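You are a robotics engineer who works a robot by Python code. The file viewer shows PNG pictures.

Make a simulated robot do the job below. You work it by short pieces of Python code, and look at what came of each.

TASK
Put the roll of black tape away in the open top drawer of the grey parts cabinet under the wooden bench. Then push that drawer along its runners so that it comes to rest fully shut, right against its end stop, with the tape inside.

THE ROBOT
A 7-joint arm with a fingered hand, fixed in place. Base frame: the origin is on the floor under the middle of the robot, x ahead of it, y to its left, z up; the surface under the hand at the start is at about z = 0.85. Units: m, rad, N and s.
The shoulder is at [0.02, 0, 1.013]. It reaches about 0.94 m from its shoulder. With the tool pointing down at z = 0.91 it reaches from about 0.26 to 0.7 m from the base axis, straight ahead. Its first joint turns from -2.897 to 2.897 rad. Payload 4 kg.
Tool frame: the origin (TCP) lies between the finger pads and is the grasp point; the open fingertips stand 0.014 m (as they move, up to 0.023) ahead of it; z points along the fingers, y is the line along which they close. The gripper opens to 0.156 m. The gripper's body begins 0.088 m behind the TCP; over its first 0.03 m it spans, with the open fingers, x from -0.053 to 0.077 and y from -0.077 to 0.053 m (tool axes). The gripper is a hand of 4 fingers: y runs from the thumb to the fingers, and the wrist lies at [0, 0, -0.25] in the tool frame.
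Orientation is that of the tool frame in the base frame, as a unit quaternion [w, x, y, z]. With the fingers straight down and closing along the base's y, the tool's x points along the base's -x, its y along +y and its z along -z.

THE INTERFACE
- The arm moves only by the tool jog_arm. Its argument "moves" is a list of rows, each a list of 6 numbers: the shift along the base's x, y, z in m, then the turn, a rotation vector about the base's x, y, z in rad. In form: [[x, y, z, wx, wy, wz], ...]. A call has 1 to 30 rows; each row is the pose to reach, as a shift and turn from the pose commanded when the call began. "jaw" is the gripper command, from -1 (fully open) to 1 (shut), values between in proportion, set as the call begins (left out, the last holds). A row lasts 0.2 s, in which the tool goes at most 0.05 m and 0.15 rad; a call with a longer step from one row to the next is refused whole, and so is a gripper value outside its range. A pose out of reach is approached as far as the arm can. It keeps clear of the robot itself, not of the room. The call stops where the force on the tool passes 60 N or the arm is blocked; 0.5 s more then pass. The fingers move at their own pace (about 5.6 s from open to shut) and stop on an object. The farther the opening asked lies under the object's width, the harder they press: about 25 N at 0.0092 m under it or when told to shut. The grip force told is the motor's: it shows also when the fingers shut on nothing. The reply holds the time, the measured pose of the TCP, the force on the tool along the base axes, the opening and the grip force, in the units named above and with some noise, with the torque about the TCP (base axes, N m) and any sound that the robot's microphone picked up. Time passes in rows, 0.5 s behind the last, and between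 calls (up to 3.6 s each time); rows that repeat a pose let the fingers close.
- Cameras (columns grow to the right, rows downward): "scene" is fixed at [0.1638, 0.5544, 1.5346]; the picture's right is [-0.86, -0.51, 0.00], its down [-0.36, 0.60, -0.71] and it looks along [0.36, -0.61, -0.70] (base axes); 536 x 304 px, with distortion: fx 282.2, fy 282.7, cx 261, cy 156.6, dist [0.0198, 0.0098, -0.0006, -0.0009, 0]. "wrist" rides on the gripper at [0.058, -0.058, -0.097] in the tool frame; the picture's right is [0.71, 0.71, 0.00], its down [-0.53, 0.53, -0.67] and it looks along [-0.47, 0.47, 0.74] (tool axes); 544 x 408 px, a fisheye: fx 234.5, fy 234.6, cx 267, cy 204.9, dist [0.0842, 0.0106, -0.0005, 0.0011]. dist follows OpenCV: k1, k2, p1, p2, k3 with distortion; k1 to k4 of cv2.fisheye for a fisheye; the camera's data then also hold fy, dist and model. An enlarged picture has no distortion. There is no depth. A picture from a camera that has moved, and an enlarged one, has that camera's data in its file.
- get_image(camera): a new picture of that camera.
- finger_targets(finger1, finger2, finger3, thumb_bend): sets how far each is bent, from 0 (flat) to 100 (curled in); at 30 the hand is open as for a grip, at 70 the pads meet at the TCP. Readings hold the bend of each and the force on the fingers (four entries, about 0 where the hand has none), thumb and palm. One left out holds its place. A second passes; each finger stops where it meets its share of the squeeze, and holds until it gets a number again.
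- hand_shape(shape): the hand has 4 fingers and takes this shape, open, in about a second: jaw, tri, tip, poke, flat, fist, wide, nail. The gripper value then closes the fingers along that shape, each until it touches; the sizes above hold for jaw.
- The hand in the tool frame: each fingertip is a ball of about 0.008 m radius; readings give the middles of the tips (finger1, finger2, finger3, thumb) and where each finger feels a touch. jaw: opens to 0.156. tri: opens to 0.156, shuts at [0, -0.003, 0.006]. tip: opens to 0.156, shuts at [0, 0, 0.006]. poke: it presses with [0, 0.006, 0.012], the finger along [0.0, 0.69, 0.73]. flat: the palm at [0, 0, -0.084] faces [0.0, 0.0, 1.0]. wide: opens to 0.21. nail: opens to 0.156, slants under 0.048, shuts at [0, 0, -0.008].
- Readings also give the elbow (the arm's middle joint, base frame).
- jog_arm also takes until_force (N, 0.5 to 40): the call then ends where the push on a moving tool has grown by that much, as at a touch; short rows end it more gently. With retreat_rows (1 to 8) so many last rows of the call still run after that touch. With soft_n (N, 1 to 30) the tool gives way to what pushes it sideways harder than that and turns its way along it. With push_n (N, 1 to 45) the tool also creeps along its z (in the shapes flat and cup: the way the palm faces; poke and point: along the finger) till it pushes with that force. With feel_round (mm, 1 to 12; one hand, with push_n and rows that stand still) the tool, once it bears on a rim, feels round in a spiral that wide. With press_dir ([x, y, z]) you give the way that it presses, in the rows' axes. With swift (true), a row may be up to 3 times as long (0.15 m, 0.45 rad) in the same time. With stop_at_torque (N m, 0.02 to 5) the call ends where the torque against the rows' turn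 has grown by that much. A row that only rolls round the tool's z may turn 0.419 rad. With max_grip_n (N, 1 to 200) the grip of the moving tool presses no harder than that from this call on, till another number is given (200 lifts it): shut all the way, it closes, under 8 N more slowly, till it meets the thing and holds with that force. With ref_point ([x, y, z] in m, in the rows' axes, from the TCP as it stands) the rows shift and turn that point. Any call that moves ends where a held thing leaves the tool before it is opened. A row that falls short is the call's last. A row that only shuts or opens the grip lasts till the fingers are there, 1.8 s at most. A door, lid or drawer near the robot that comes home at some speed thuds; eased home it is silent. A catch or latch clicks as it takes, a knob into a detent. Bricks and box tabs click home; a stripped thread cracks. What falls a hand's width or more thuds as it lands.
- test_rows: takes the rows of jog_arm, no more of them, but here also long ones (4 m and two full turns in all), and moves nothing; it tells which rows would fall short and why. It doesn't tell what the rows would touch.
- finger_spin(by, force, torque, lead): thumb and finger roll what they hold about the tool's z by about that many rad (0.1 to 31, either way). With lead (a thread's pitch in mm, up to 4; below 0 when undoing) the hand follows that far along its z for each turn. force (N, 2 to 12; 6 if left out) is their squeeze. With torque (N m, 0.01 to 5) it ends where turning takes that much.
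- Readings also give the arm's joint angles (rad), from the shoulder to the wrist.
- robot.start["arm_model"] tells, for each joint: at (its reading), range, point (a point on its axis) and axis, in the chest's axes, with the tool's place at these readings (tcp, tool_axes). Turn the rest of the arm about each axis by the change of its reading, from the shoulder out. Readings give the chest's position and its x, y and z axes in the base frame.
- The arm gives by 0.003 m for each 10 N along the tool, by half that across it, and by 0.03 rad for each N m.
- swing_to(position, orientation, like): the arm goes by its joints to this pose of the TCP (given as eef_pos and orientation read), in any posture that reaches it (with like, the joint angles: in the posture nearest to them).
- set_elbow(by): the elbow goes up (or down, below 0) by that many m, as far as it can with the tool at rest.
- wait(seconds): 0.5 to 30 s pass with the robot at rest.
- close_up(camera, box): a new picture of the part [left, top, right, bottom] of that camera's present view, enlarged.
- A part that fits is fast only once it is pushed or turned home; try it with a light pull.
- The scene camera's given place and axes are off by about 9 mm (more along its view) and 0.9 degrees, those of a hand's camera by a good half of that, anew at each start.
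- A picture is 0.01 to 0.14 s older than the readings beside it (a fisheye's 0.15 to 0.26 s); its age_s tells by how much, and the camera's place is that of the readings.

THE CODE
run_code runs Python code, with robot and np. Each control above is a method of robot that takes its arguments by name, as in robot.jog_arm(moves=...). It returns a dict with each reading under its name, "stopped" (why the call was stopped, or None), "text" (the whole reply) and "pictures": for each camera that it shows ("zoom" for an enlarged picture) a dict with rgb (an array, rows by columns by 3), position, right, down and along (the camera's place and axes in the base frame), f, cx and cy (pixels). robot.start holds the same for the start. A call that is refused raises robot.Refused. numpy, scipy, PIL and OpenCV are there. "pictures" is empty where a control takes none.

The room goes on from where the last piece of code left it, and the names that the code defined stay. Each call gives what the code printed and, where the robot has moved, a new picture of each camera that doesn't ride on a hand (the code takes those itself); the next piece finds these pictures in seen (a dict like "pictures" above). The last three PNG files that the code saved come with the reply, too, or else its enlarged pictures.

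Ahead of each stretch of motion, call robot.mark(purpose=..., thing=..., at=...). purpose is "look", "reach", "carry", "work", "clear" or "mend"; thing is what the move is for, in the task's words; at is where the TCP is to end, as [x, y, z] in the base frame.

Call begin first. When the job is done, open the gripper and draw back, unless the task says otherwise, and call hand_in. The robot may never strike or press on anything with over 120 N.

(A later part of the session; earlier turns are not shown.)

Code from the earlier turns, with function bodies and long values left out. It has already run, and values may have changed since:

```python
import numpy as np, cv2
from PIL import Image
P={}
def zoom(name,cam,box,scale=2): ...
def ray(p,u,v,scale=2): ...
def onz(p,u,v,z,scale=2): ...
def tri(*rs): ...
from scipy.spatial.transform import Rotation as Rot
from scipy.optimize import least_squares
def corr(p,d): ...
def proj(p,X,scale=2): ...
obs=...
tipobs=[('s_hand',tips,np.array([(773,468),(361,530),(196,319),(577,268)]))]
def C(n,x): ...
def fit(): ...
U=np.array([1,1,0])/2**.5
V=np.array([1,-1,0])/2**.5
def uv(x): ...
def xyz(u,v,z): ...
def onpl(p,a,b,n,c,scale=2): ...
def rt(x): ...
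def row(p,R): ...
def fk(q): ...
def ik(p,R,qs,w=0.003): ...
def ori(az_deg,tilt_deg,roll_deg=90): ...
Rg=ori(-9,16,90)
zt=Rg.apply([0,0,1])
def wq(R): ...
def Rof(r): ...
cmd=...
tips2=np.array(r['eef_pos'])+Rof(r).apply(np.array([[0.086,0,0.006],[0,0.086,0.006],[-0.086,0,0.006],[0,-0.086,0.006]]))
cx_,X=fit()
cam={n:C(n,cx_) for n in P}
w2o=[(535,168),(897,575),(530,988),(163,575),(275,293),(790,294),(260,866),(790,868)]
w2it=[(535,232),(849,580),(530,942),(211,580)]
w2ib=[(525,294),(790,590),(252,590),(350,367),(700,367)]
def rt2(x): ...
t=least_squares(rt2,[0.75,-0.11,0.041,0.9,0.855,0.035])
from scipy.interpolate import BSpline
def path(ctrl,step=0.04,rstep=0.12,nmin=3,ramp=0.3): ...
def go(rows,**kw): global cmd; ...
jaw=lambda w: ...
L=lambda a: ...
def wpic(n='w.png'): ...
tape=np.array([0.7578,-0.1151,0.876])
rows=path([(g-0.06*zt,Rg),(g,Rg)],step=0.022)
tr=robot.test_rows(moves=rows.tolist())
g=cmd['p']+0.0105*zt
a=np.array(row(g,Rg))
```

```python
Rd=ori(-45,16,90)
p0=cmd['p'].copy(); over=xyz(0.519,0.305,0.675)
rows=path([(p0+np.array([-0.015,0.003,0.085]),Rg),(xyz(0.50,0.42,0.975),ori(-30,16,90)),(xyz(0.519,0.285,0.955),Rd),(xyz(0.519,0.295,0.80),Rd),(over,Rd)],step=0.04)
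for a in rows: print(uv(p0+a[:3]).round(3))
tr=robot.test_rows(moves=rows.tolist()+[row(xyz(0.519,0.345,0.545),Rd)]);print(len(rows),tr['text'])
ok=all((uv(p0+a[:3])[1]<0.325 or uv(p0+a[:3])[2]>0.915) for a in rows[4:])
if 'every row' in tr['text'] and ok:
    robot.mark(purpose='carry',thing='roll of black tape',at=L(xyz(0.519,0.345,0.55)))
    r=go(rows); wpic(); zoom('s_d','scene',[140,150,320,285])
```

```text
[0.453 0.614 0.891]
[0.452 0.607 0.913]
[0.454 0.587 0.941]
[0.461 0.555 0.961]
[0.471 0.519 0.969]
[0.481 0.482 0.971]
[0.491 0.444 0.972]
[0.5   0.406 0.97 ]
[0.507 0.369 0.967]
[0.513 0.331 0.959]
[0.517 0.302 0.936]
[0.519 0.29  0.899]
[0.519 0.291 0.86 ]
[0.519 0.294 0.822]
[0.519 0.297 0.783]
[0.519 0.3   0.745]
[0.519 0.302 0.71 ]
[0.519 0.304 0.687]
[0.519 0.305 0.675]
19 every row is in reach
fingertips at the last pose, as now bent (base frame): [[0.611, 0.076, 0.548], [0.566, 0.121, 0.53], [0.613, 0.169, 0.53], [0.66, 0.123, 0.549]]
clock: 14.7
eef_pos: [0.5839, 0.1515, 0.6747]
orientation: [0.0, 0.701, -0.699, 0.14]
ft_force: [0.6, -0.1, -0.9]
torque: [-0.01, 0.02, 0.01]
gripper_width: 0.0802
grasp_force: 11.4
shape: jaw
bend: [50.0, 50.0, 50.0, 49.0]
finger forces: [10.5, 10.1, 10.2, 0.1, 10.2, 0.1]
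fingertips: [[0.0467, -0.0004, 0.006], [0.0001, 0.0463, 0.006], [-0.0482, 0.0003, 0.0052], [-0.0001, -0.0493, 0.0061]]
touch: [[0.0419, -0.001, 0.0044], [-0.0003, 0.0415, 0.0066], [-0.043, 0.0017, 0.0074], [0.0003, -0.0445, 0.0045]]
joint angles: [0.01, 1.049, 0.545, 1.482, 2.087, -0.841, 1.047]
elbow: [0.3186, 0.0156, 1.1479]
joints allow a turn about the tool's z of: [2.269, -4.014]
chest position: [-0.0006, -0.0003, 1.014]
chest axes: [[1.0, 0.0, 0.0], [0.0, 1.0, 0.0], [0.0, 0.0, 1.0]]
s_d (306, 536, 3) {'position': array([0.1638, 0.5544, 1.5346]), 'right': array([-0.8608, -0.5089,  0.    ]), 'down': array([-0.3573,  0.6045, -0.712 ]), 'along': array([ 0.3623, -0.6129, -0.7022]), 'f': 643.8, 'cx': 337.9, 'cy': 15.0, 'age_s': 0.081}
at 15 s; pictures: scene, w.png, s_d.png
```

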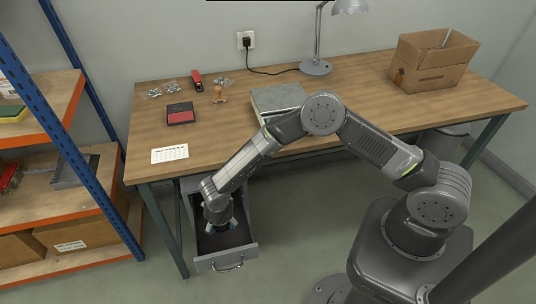

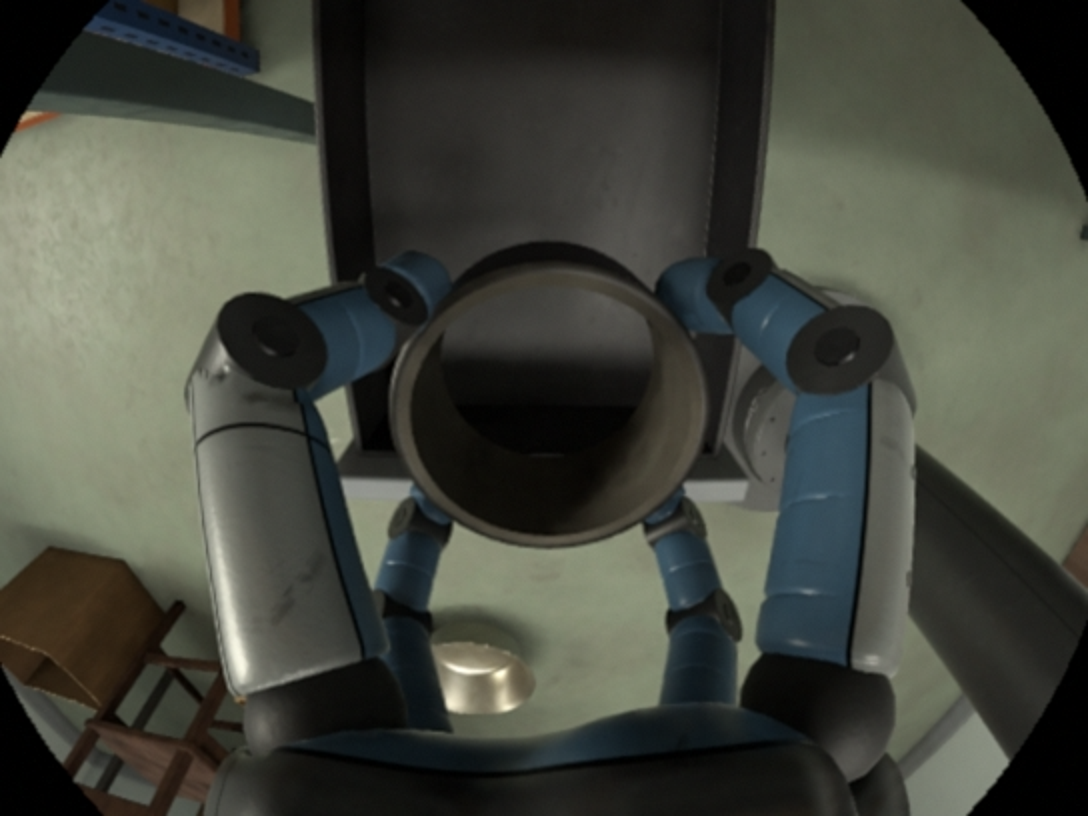

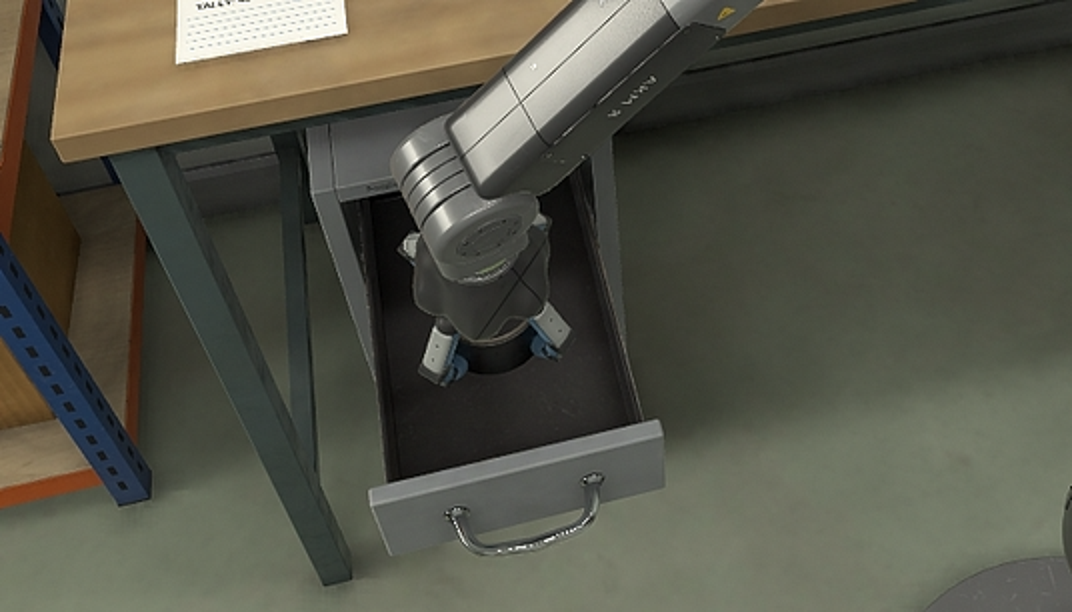

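```python
def bright(n,gm=0.55):
    im=Image.open(n+'.png');a=(255*(np.array(im)/255.)**gm).astype(np.uint8);Image.fromarray(a).save(n+'.png')
zoom('w3_d','wrist',[140,10,410,270]);bright('w3_d')
zoom('w3_l','wrist',[160,190,230,260]);bright('w3_l')
zoom('w3_r','wrist',[320,190,390,260]);bright('w3_r')
```

```text
w3_d (544, 544, 3) {'position': array([0.6205, 0.1144, 0.7902]), 'right': array([-0.7037, -0.7105,  0.0014]), 'down': array([-0.6392,  0.6341,  0.4353]), 'along': array([-0.3102,  0.3053, -0.9004]), 'f': 352.5, 'cx': 252.2, 'cy': 415.4, 'age_s': 0.228}
w3_l (544, 544, 3) {'position': array([0.6205, 0.1144, 0.7902]), 'right': array([-0.7037, -0.7105,  0.0014]), 'down': array([-0.6392,  0.6341,  0.4353]), 'along': array([-0.3102,  0.3053, -0.9004]), 'f': 1650.0, 'cx': 805.9, 'cy': 119.7, 'age_s': 0.228}
w3_r (544, 544, 3) {'position': array([0.6205, 0.1144, 0.7902]), 'right': array([-0.7037, -0.7105,  0.0014]), 'down': array([-0.6392,  0.6341,  0.4353]), 'along': array([-0.3102,  0.3053, -0.9004]), 'f': 1587.3, 'cx': -363.6, 'cy': 122.7, 'age_s': 0.228}
at 15 s; pictures: w3_d.png, w3_l.png, w3_r.png
```

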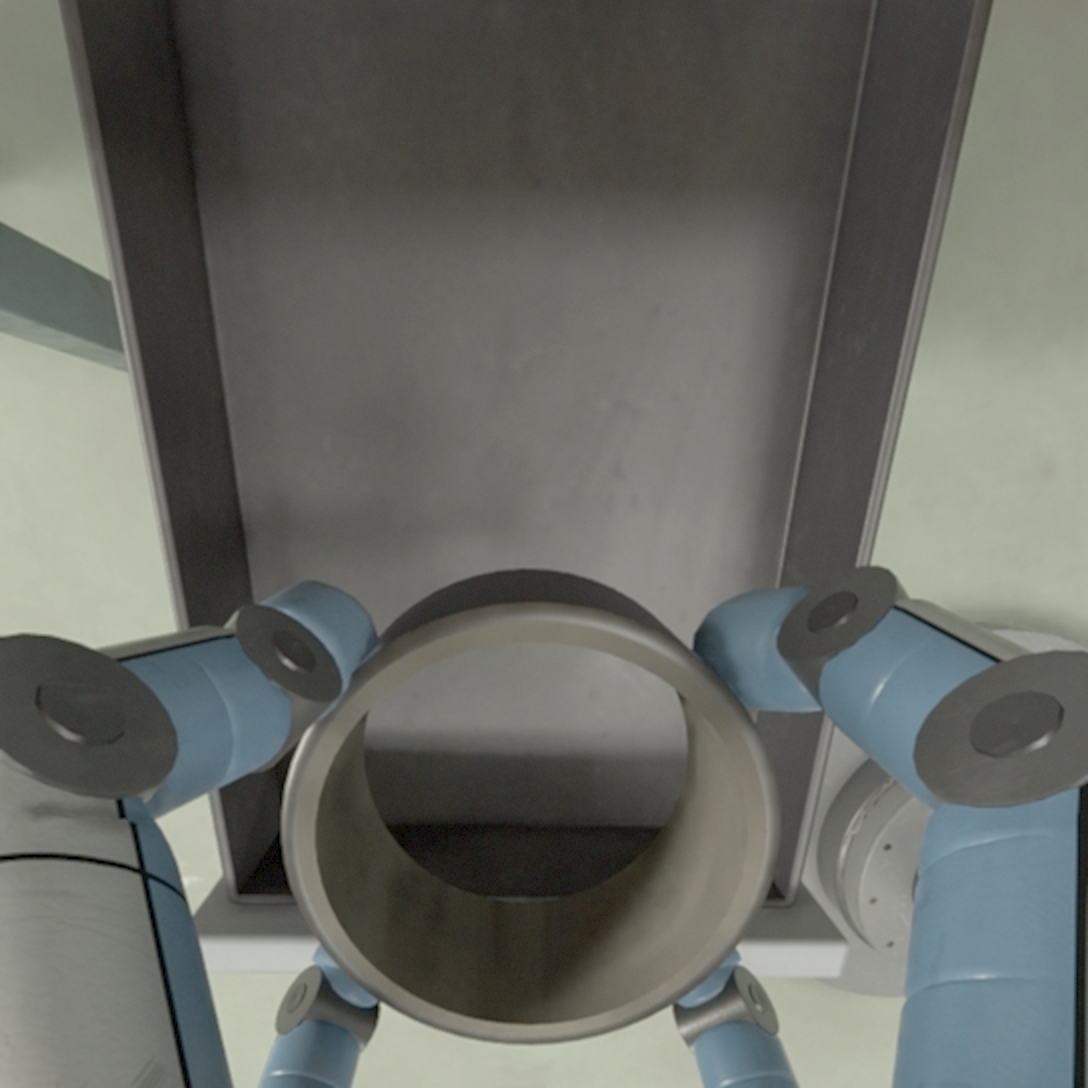

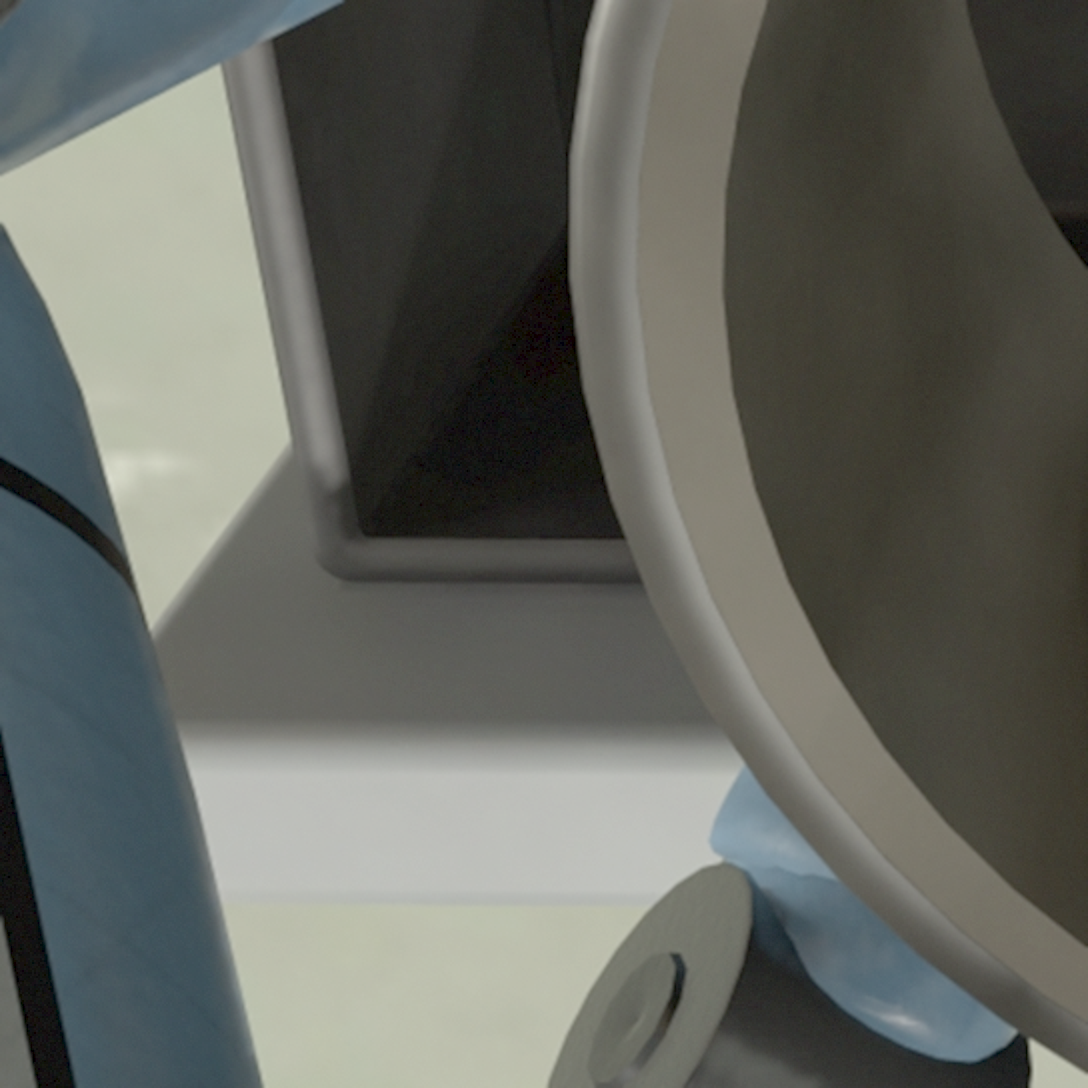

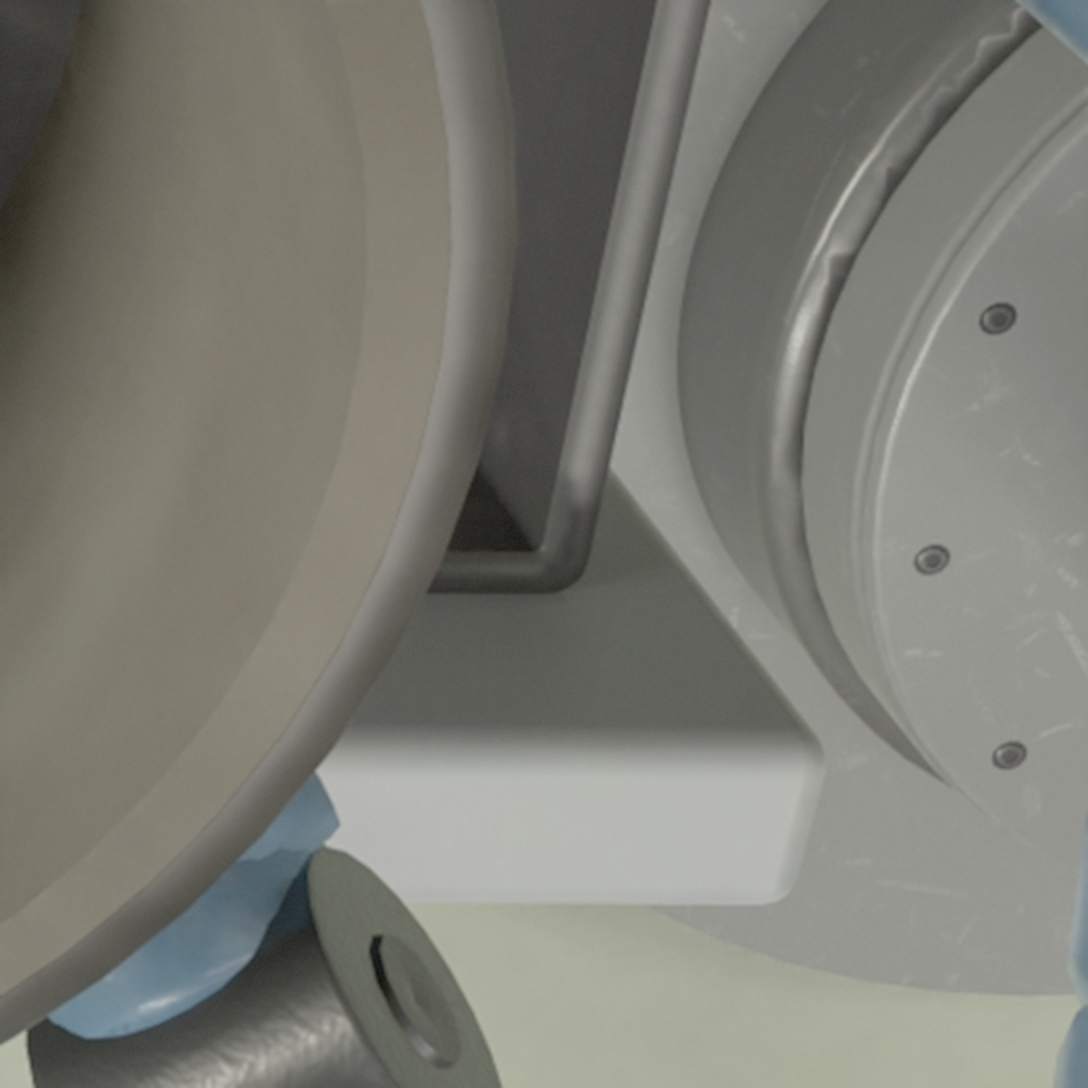

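```python
obs['fTOR'].append(('w3_r',782,897));obs['fTIR'].append(('w3_r',815,752))
obs['boxR']=[('w3_r',560,570),('w_drawer',621,372)];obs['boxL']=[('w3_l',340,560),('w_drawer',495,818)]
cx_,X=fit(); cam={n:C(n,cx_) for n in P}
for k in ['fTOR','fTOL','fTIL','fTIR','fBOR','bench','boxR','boxL']: print(k,uv(X[k]))
vb=uv(X['boxR'])[1]+0.002;uR=uv(X['boxR'])[0]+0.002;uL=uv(X['boxL'])[0]-0.002
w=cam['w3_d']
print('floor',uv(onpl(w,520,826,V,vb)),uv(onpl(w,780,580,U,uR)),uv(onpl(w,874,5,U,uR)),uv(onpl(w,250,590,U,uL)),uv(onpl(w,200,200,U,uL)))
zb=X['boxR'][2]
print('rim',uv(onz(w,72,5,zb)),uv(onz(w,180,620,zb)),uv(onz(w,984,5,zb)),uv(onz(w,868,555,zb)))
s=cam['s_cab']
for z in (0.61,0.62,0.63): print(z,uv(onz(s,180,370,z)),uv(onz(s,921,218,z)),uv(onz(s,240,356,z)),uv(onz(s,864,230,z)))
s=cam['s_front'];vf=uv(X['fTOR'])[1]-0.001
print('handle feet',uv(onpl(s,370,380,V,vf)),uv(onpl(s,706,294,V,vf)),'mid',uv(tri(ray(s,555,452),ray(cam['w_drawer'],716,578))[0]))
```

```text
cost 12.716454160687746 [-0.0032 -0.0053 -0.0098 -0.0031 -0.0054  0.0111 -0.0048 -0.0024 -0.0062
  0.005  -0.0012  0.0006]
fTOR [0.4068 0.2116 0.5944]
fTOL [0.6368 0.2121 0.5945]
fTIL [0.6366 0.2258 0.5946]
fTIR [0.407  0.2249 0.5943]
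fBOR [0.4066 0.2112 0.5059]
bench [0.8004 0.4146 0.8482]
boxR [0.4199 0.2291 0.5747]
boxL [0.6216 0.231  0.5764]
floor [0.5172 0.2311 0.5135] [0.4219 0.3345 0.5181] [0.4219 0.4862 0.5185] [0.6196 0.3302 0.5175] [0.6196 0.4453 0.5117]
rim [0.6206 0.4604 0.5747] [0.6224 0.3282 0.5747] [0.4184 0.4612 0.5747] [0.4185 0.3473 0.5747]
0.61 [0.6606 0.5177 0.61  ] [0.3797 0.5179 0.61  ] [0.6386 0.5185 0.61  ] [0.4022 0.5177 0.61  ]
0.62 [0.659  0.5092 0.62  ] [0.3811 0.5094 0.62  ] [0.6373 0.51   0.62  ] [0.4033 0.5092 0.62  ]
0.63 [0.6574 0.5007 0.63  ] [0.3825 0.5009 0.63  ] [0.6359 0.5015 0.63  ] [0.4045 0.5007 0.63  ]
handle feet [0.5769 0.2106 0.5481] [0.4664 0.2106 0.5491] mid [0.5226 0.168  0.5552]
at 15 s; pictures: none, as the robot has not moved
```

```python
uc=0.520
robot.mark(purpose='carry',thing='roll of black tape',at=L(xyz(uc,0.345,0.546)))
rows=path([(xyz(uc,0.34,0.62),Rd),(xyz(uc,0.345,0.560),Rd)],step=0.03)
r=go(rows)
if r['stopped'] is None:
    r=go([[0,0,-0.0025*i,0,0,0] for i in range(1,12)],until_force=2.5)
wpic(); zoom('s_d','scene',[160,170,290,280])
```

```text
clock: 16.6
eef_pos: [0.61, 0.1242, 0.5596]
orientation: [0.0, 0.702, -0.699, 0.14]
ft_force: [-1.2, -0.2, -0.7]
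torque: [-0.04, 0.04, 0.01]
gripper_width: 0.0802
grasp_force: 12.1
shape: jaw
bend: [50.0, 50.0, 50.0, 49.0]
finger forces: [10.4, 10.2, 10.2, 0.0, 10.2, 0.0]
fingertips: [[0.0467, -0.0004, 0.006], [0.0001, 0.0463, 0.006], [-0.0482, 0.0003, 0.0052], [-0.0001, -0.0493, 0.0061]]
touch: [[0.0422, -0.0009, 0.0047], [-0.0003, 0.0416, 0.0065], [-0.0433, 0.0014, 0.0075], [-0.0002, -0.0437, 0.0045]]
joint angles: [-0.017, 1.347, 0.463, 1.223, 2.012, -0.749, 1.005]
elbow: [0.3443, 0.0203, 1.0547]
joints allow a turn about the tool's z of: [2.269, -4.014]
chest position: [-0.0006, -0.0003, 1.014]
chest axes: [[1.0, 0.0, 0.0], [0.0, 1.0, 0.0], [0.0, 0.0, 1.0]]
clock: 18.8
eef_pos: [0.6128, 0.1236, 0.5447]
orientation: [0.0, 0.702, -0.699, 0.139]
ft_force: [0.0, 0.1, 0.5]
torque: [0.02, 0.03, 0.01]
gripper_width: 0.0802
grasp_force: 12.0
shape: jaw
bend: [50.0, 50.0, 50.0, 49.0]
finger forces: [10.4, 9.6, 11.0, 0.0, 10.1, 0.1]
fingertips: [[0.0467, -0.0004, 0.006], [0.0001, 0.0463, 0.006], [-0.0482, 0.0003, 0.0052], [-0.0001, -0.0493, 0.0061]]
touch: [[0.0422, -0.0009, 0.0053], [-0.0001, 0.0411, 0.0072], [-0.0431, 0.0014, 0.0078], [0.0, -0.0441, 0.0049]]
joint angles: [-0.023, 1.388, 0.459, 1.187, 2.007, -0.742, 1.0]
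elbow: [0.3444, 0.0245, 1.0425]
joints allow a turn about the tool's z of: [2.269, -4.014]
chest position: [-0.0006, -0.0003, 1.014]
chest axes: [[1.0, 0.0, 0.0], [0.0, 1.0, 0.0], [0.0, 0.0, 1.0]]
stopped in row 8: the force on the tool changed by as much as was asked; the commanded pose now lies on the row's line, as far along as the tool got
s_d (306, 536, 3) {'position': array([0.1638, 0.5544, 1.5346]), 'right': array([-0.8608, -0.5089,  0.    ]), 'down': array([-0.3573,  0.6045, -0.712 ]), 'along': array([ 0.3623, -0.6129, -0.7022]), 'f': 790.0, 'cx': 368.1, 'cy': -37.6, 'age_s': 0.085}
at 19 s; pictures: scene, w.png, s_d.png
```

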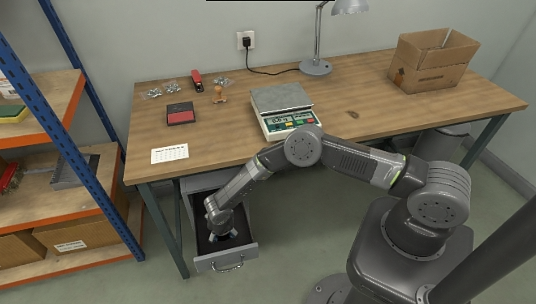

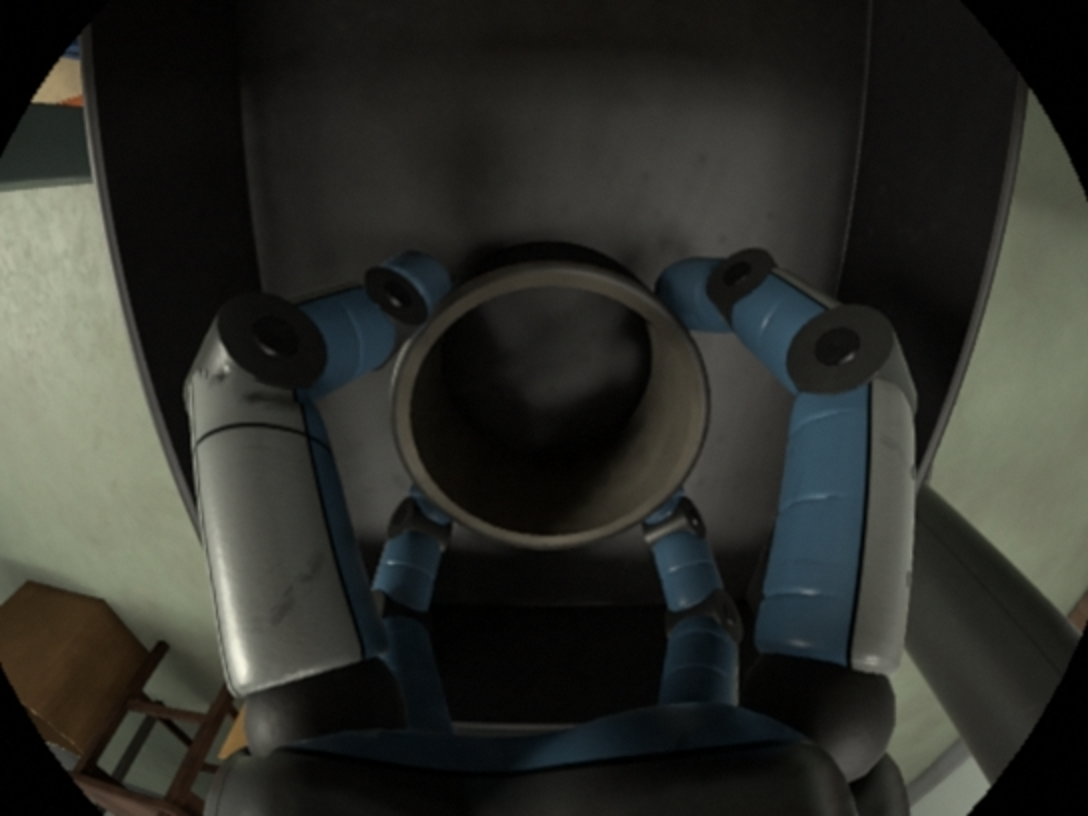

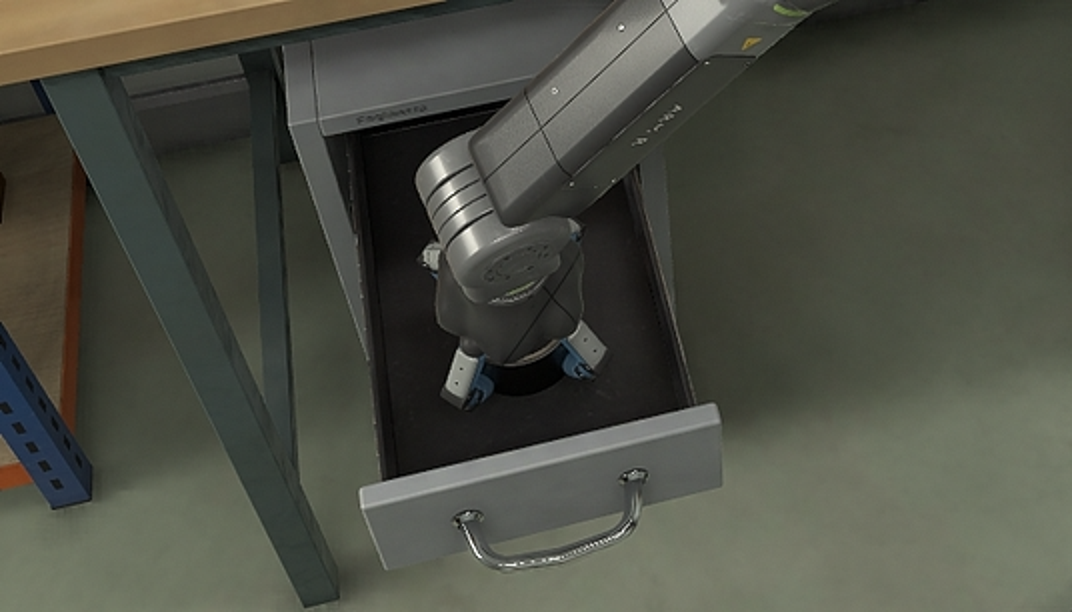

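```python
cmd={'p':xyz(uc,0.345,0.5448),'R':Rd}
Rp=ori(-45,58,90); zd=Rd.apply([0,0,1]); up_=0.521; zp=0.544
p0=cmd['p'].copy()
ctrl=[(p0+np.array([0,0,0.095])-0.015*V,Rd),(xyz(up_,0.25,0.672),ori(-45,34,90)),(xyz(up_,0.135,0.655),ori(-45,54,90)),(xyz(up_,0.135,0.555),Rp),(xyz(up_,0.158,zp),Rp)]
rows_out=path(ctrl,step=0.035,rstep=0.11)
def handpts(wd):
    rt_=wd/2+0.008;o=[]
    for d in ([1,0],[0,1],[-1,0],[0,-1]):
        ch=np.array([(rt_,0.006),(rt_+0.012,-0.012),(0.083,-0.04),(0.042,-0.085)])
        for a,b in zip(ch[:-1],ch[1:]):
            for s_ in np.linspace(0,1,5): rr,z=a+(b-a)*s_;o.append([d[0]*rr,d[1]*rr,z])
    return np.array(o)
boxes={'panel':([.405,.21,.505],[.638,.232,.596]),'handle':([.46,.162,.543],[.583,.21,.561]),'sideR':([.417,.23,.51],[.422,.52,.577]),'sideL':([.619,.23,.51],[.624,.52,.577])}
H=handpts(0.105)
for a in rows_out:
    p=p0+a[:3];R=Rot.from_rotvec(a[3:])*Rd;W=np.array([uv(x) for x in p+R.apply(H)])
    print(uv(p).round(3),{k:round(float(np.linalg.norm(np.maximum(np.maximum(np.array(lo)-W,W-np.array(hi)),0),axis=1).min()-0.01),3) for k,(lo,hi) in boxes.items()})
print(robot.test_rows(moves=rows_out.tolist()+[row(xyz(up_,v,zp),Rp) for v in (0.25,0.35,0.45,0.51)])['text'])
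```

```text
[0.52  0.343 0.555] {'panel': 0.034, 'handle': 0.058, 'sideR': 0.029, 'sideL': 0.03}
[0.52  0.339 0.575] {'panel': 0.03, 'handle': 0.061, 'sideR': 0.033, 'sideL': 0.034}
[0.52  0.33  0.604] {'panel': 0.031, 'handle': 0.069, 'sideR': 0.042, 'sideL': 0.043}
[0.52  0.315 0.635] {'panel': 0.035, 'handle': 0.075, 'sideR': 0.057, 'sideL': 0.057}
[0.52  0.29  0.656] {'panel': 0.032, 'handle': 0.074, 'sideR': 0.069, 'sideL': 0.069}
[0.521 0.261 0.664] {'panel': 0.031, 'handle': 0.068, 'sideR': 0.072, 'sideL': 0.071}
[0.521 0.23  0.666] {'panel': 0.031, 'handle': 0.065, 'sideR': 0.077, 'sideL': 0.076}
[0.521 0.196 0.664] {'panel': 0.043, 'handle': 0.059, 'sideR': 0.088, 'sideL': 0.088}
[0.521 0.164 0.655] {'panel': 0.063, 'handle': 0.052, 'sideR': 0.104, 'sideL': 0.103}
[0.521 0.14  0.631] {'panel': 0.067, 'handle': 0.043, 'sideR': 0.108, 'sideL': 0.108}
[0.521 0.135 0.598] {'panel': 0.047, 'handle': 0.036, 'sideR': 0.092, 'sideL': 0.091}
[0.521 0.14  0.568] {'panel': 0.032, 'handle': 0.029, 'sideR': 0.077, 'sideL': 0.076}
[0.521 0.15  0.55 ] {'panel': 0.022, 'handle': 0.012, 'sideR': 0.067, 'sideL': 0.066}
[0.521 0.158 0.544] {'panel': 0.014, 'handle': 0.006, 'sideR': 0.062, 'sideL': 0.061}
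every row is in reach
fingertips at the last pose, as now bent (base frame): [[0.722, -0.032, 0.569], [0.697, -0.007, 0.513], [0.744, 0.041, 0.512], [0.77, 0.016, 0.57]]
at 19 s; pictures: scene
```

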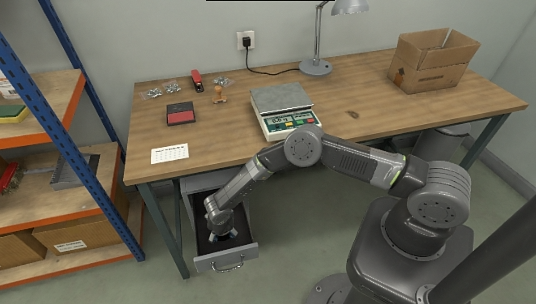

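```python
robot.mark(purpose='clear',thing='roll of black tape',at=L(cmd['p']))
r=go([[0,0,0,0,0,0]],jaw=jaw(0.105),max_grip_n=200)
if r['gripper_width']>0.098:
    robot.mark(purpose='reach',thing='top drawer',at=L(xyz(up_,0.158,zp)))
    r=go(rows_out)
wpic(); zoom('s_d','scene',[160,170,310,303])
```

```text
clock: 20.1
eef_pos: [0.6129, 0.1234, 0.5445]
orientation: [0.0, 0.702, -0.699, 0.141]
ft_force: [-0.9, 1.1, -0.5]
mean force: [-0.03, -0.01, 0.47]
torque: [0.0, -0.03, 0.01]
gripper_width: 0.1033
grasp_force: 0.0
shape: jaw
bend: [43.0, 43.0, 43.0, 44.0]
finger forces: [0.0, 0.0, 0.0, 0.0, 0.0, 0.0]
fingertips: [[0.0596, -0.0006, 0.0062], [-0.0002, 0.0605, 0.0055], [-0.0601, 0.0004, 0.0056], [-0.0001, -0.06, 0.0064]]
joint angles: [-0.024, 1.388, 0.457, 1.187, 2.005, -0.742, 1.004]
elbow: [0.3472, 0.0265, 1.0394]
joints allow a turn about the tool's z of: [2.269, -4.014]
chest position: [-0.0006, -0.0003, 1.014]
chest axes: [[1.0, 0.0, 0.0], [0.0, 1.0, 0.0], [0.0, 0.0, 1.0]]
clock: 23.6
eef_pos: [0.4812, 0.2572, 0.5437]
orientation: [-0.001, -0.618, 0.619, -0.484]
ft_force: [0.1, 0.1, -0.8]
torque: [-0.01, -0.02, 0.01]
gripper_width: 0.1034
grasp_force: 0.0
shape: jaw
bend: [43.0, 43.0, 43.0, 44.0]
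finger forces: [0.0, 0.0, 0.0, 0.1, 0.0, 0.1]
fingertips: [[0.0596, -0.0006, 0.0062], [-0.0002, 0.0605, 0.0055], [-0.0601, 0.0004, 0.0056], [0.0, -0.0609, 0.0055]]
joint angles: [-0.764, 1.538, 0.218, 1.19, 1.705, -1.257, 1.913]
elbow: [0.2502, 0.2323, 0.9861]
joints allow a turn about the tool's z of: [1.047, -4.887]
chest position: [-0.0006, -0.0003, 1.014]
chest axes: [[1.0, 0.0, 0.0], [0.0, 1.0, 0.0], [0.0, 0.0, 1.0]]
s_d (306, 536, 3) {'position': array([0.1638, 0.5544, 1.5346]), 'right': array([-0.8608, -0.5089,  0.    ]), 'down': array([-0.3573,  0.6045, -0.712 ]), 'along': array([ 0.3623, -0.6129, -0.7022]), 'f': 654.8, 'cx': 327.8, 'cy': -31.2, 'age_s': 0.088}
at 24 s; pictures: scene, w.png, s_d.png
```

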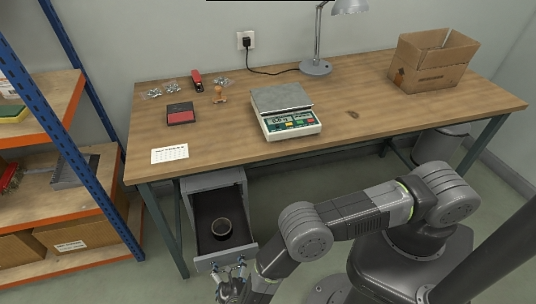

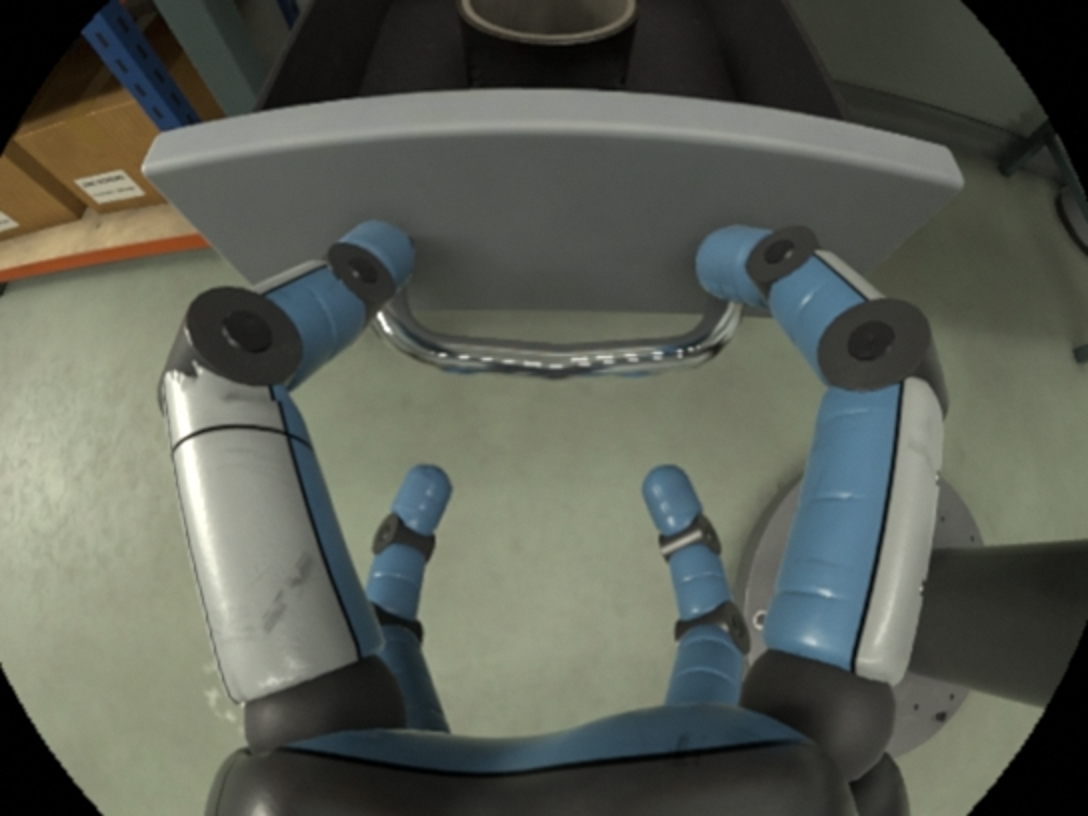

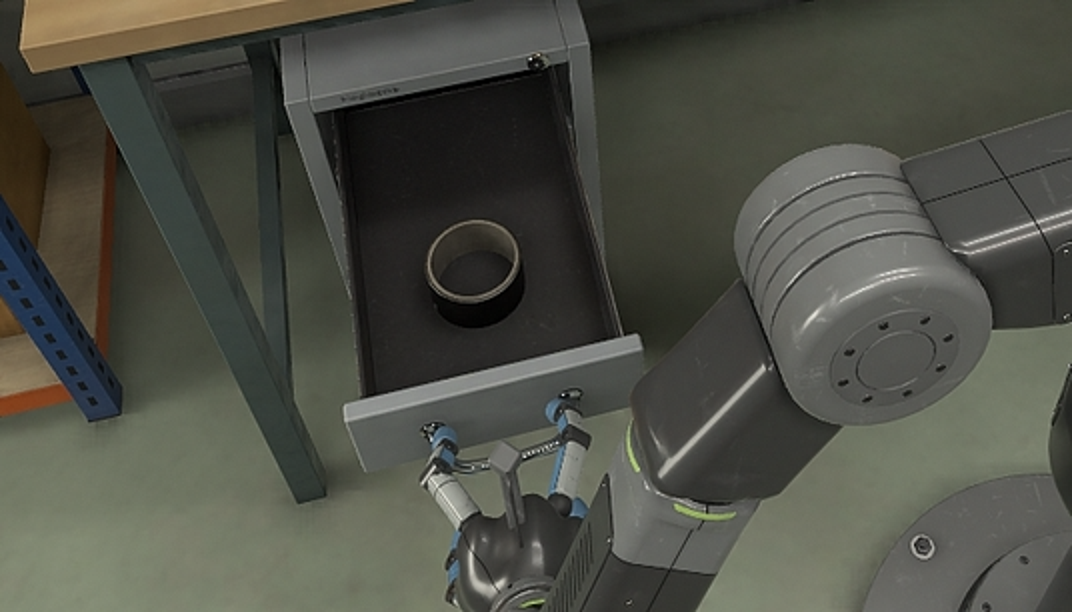

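```python
robot.mark(purpose='work',thing='top drawer',at=L(xyz(up_,0.475,zp)))
st=[0.006,0.007,0.007,0.009,0.013,0.017]+[0.02]*8+[0.018,0.015,0.011,0.008,0.005]
d=np.cumsum(st);print(d[-1]+0.158)
r=go([list(V*x)+[0,0,0] for x in d])
print(uv(np.array(r['eef_pos'])),uv(np.array(r['ft_force'])))
wpic(); zoom('s_d','scene',[160,150,290,250])
```

```text
0.43399999999999994
clock: 27.7
eef_pos: [0.6745, 0.0611, 0.5445]
orientation: [0.002, 0.619, -0.616, 0.487]
ft_force: [-2.5, 1.2, 0.3]
torque: [-0.07, -0.06, 0.1]
gripper_width: 0.1052
grasp_force: 0.0
shape: jaw
bend: [43.0, 43.0, 43.0, 43.0]
finger forces: [0.3, 0.0, 0.0, 0.0, 2.4, 0.1]
fingertips: [[0.0605, 0.0001, 0.0057], [-0.0002, 0.0605, 0.0055], [-0.0601, 0.0004, 0.0056], [-0.0006, -0.0609, 0.0078]]
touch: [-, -, -, [0.0048, -0.0663, 0.014]]
joint angles: [-0.377, 1.602, 0.037, 0.986, 1.539, -0.927, 1.684]
elbow: [0.3236, 0.1189, 0.9698]
joints allow a turn about the tool's z of: [1.222, -4.538]
chest position: [-0.0006, -0.0003, 1.014]
chest axes: [[1.0, 0.0, 0.0], [0.0, 1.0, 0.0], [0.0, 0.0, 1.0]]
[0.5201 0.4337 0.5445] [-0.9192 -2.6163  0.3   ]
s_d (306, 536, 3) {'position': array([0.1638, 0.5544, 1.5346]), 'right': array([-0.8608, -0.5089,  0.    ]), 'down': array([-0.3573,  0.6045, -0.712 ]), 'along': array([ 0.3623, -0.6129, -0.7022]), 'f': 866.8, 'cx': 377.9, 'cy': 20.2, 'age_s': 0.116}
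at 28 s; pictures: scene, w.png, s_d.png
```

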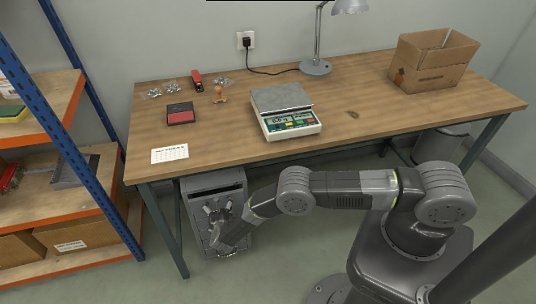

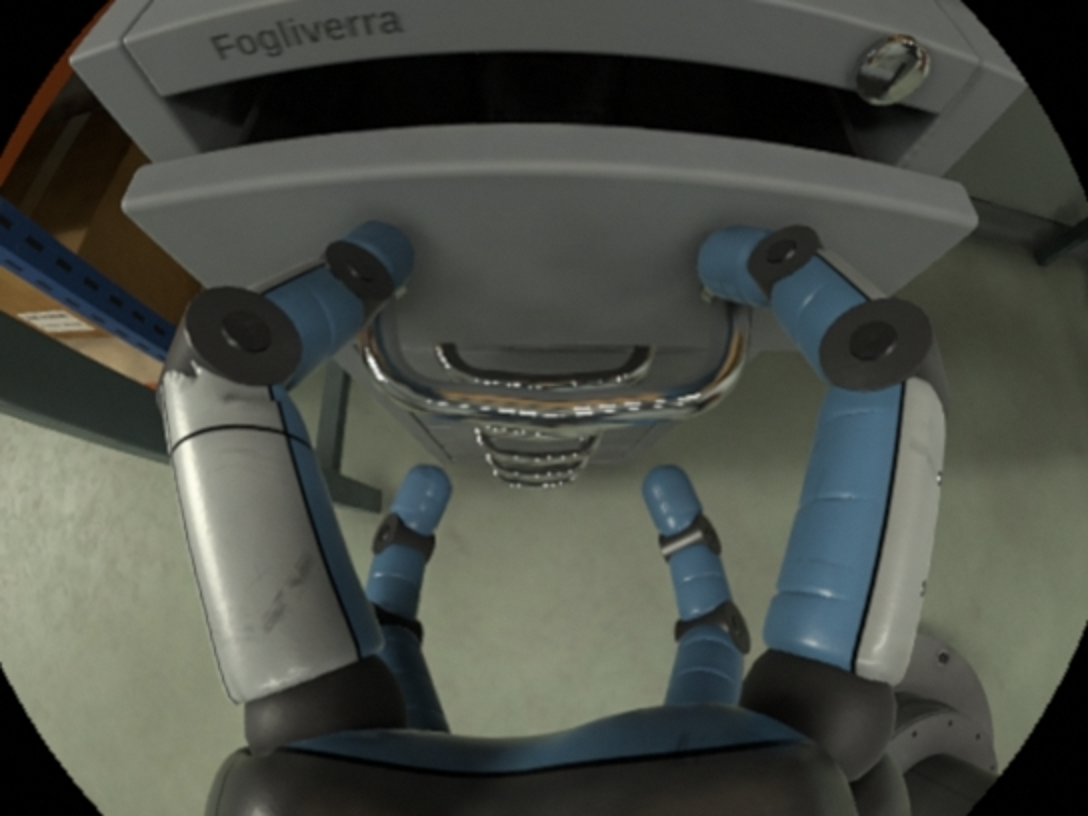

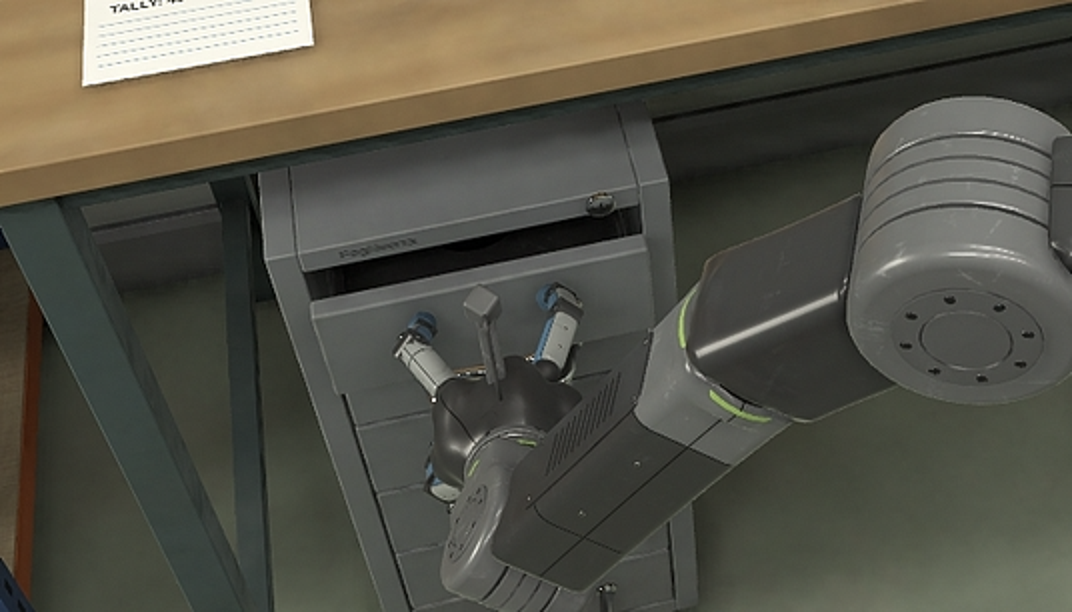

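```python
robot.mark(purpose='work',thing='top drawer',at=L(xyz(up_,0.476,zp)))
d=np.cumsum([0.005]*6+[0.003]*2+[0.002]*11)
r=go([list(V*x)+[0,0,0] for x in d],until_force=10)
print(uv(np.array(r['eef_pos'])),uv(np.array(r['ft_force'])))
wpic(); zoom('s_d','scene',[165,160,260,214])
```

```text
clock: 30.9
eef_pos: [0.7012, 0.035, 0.5446]
orientation: [0.0, 0.618, -0.617, 0.488]
ft_force: [-3.2, 2.0, 2.0]
torque: [-0.09, -0.16, 0.03]
gripper_width: 0.1046
grasp_force: 0.0
shape: jaw
bend: [43.0, 43.0, 43.0, 44.0]
finger forces: [1.1, 0.1, 0.1, 0.0, 2.4, 0.0]
fingertips: [[0.0603, -0.001, 0.0052], [-0.0002, 0.0605, 0.0055], [-0.0601, 0.0004, 0.0056], [0.0003, -0.06, 0.0067]]
touch: [[0.0618, -0.006, 0.0151], -, -, [0.0056, -0.0651, 0.0139]]
joint angles: [-0.319, 1.649, 0.033, 0.874, 1.539, -0.89, 1.606]
elbow: [0.3242, 0.1022, 0.9506]
joints allow a turn about the tool's z of: [1.396, -4.538]
chest position: [-0.0006, -0.0003, 1.014]
chest axes: [[1.0, 0.0, 0.0001], [0.0, 1.0, 0.0], [-0.0001, 0.0, 1.0]]
heard: click
stopped in row 14: the force on the tool changed by as much as was asked; the commanded pose now lies on the row's line, as far along as the tool got
[0.5206 0.4711 0.5446] [-0.8485 -3.677   2.    ]
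s_d (306, 536, 3) {'position': array([0.1638, 0.5544, 1.5346]), 'right': array([-0.8608, -0.5089,  0.    ]), 'down': array([-0.3573,  0.6045, -0.712 ]), 'along': array([ 0.3623, -0.6129, -0.7022]), 'f': 1597.0, 'cx': 541.4, 'cy': -18.6, 'age_s': 0.088}
at 31 s; pictures: scene, w.png, s_d.png
```

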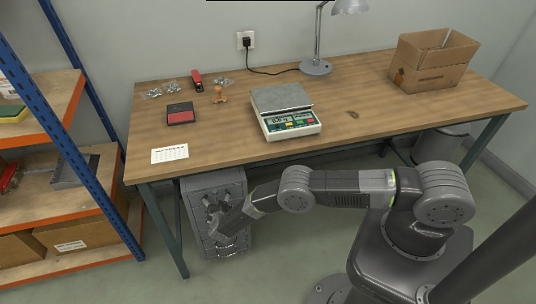

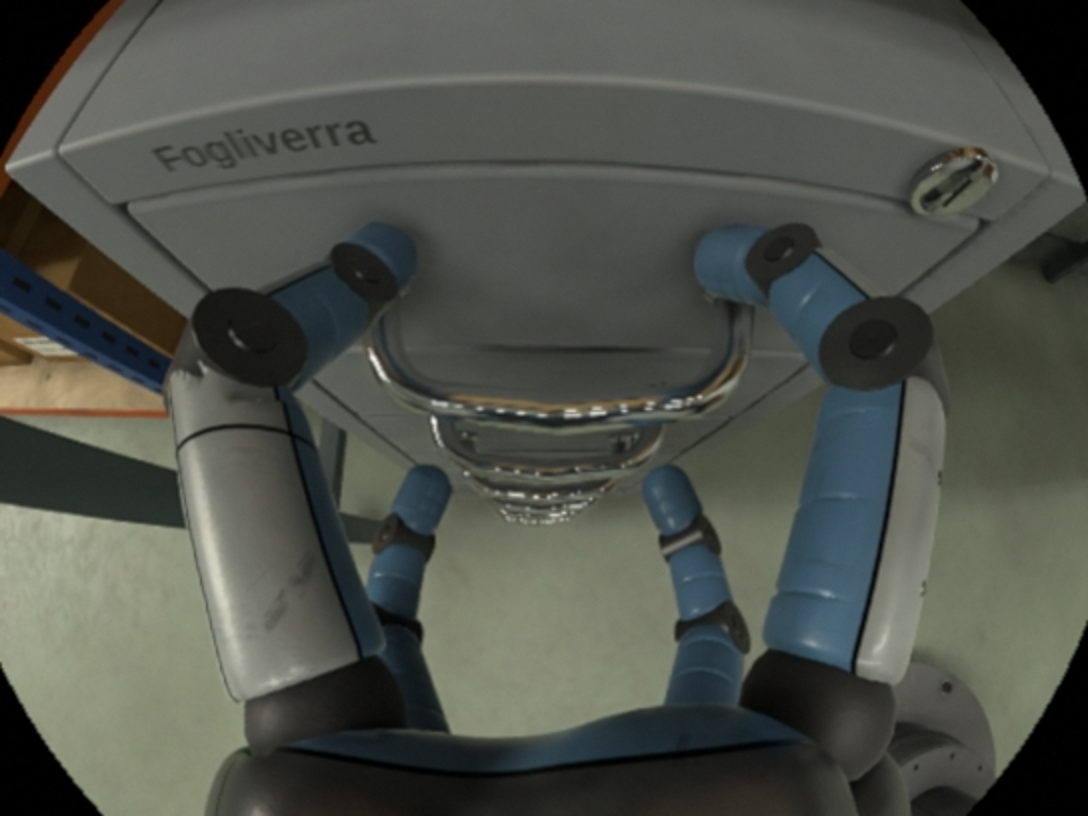

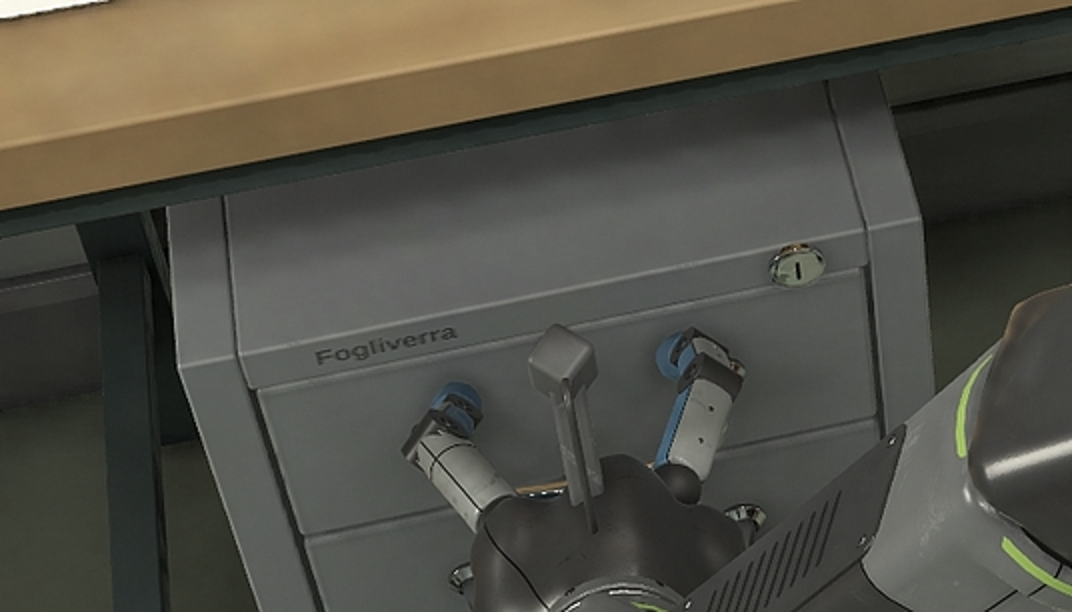

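```python
zoom('w4_l','wrist',[30,70,110,150],1);zoom('w4_r','wrist',[440,80,520,160],1);zoom('s4_l','scene',[178,185,218,235])
```

```text
w4_l (544, 544, 3) {'position': array([0.6758, 0.0641, 0.6642]), 'right': array([-0.7062, -0.708 ,  0.0006]), 'down': array([-0.6787,  0.6768, -0.285 ]), 'along': array([ 0.2014, -0.2017, -0.9585]), 'f': 723.3, 'cx': 1097.2, 'cy': 680.8, 'age_s': 0.235}
w4_r (544, 544, 3) {'position': array([0.6758, 0.0641, 0.6642]), 'right': array([-0.7062, -0.708 ,  0.0006]), 'down': array([-0.6787,  0.6768, -0.285 ]), 'along': array([ 0.2014, -0.2017, -0.9585]), 'f': 666.5, 'cx': -574.9, 'cy': 622.3, 'age_s': 0.235}
s4_l (306, 536, 3) {'position': array([0.1638, 0.5544, 1.5346]), 'right': array([-0.8608, -0.5089,  0.    ]), 'down': array([-0.3573,  0.6045, -0.712 ]), 'along': array([ 0.3623, -0.6129, -0.7022]), 'f': 1736.3, 'cx': 654.6, 'cy': -174.4, 'age_s': 0.088}
at 31 s; pictures: w4_l.png, w4_r.png, s4_l.png
```

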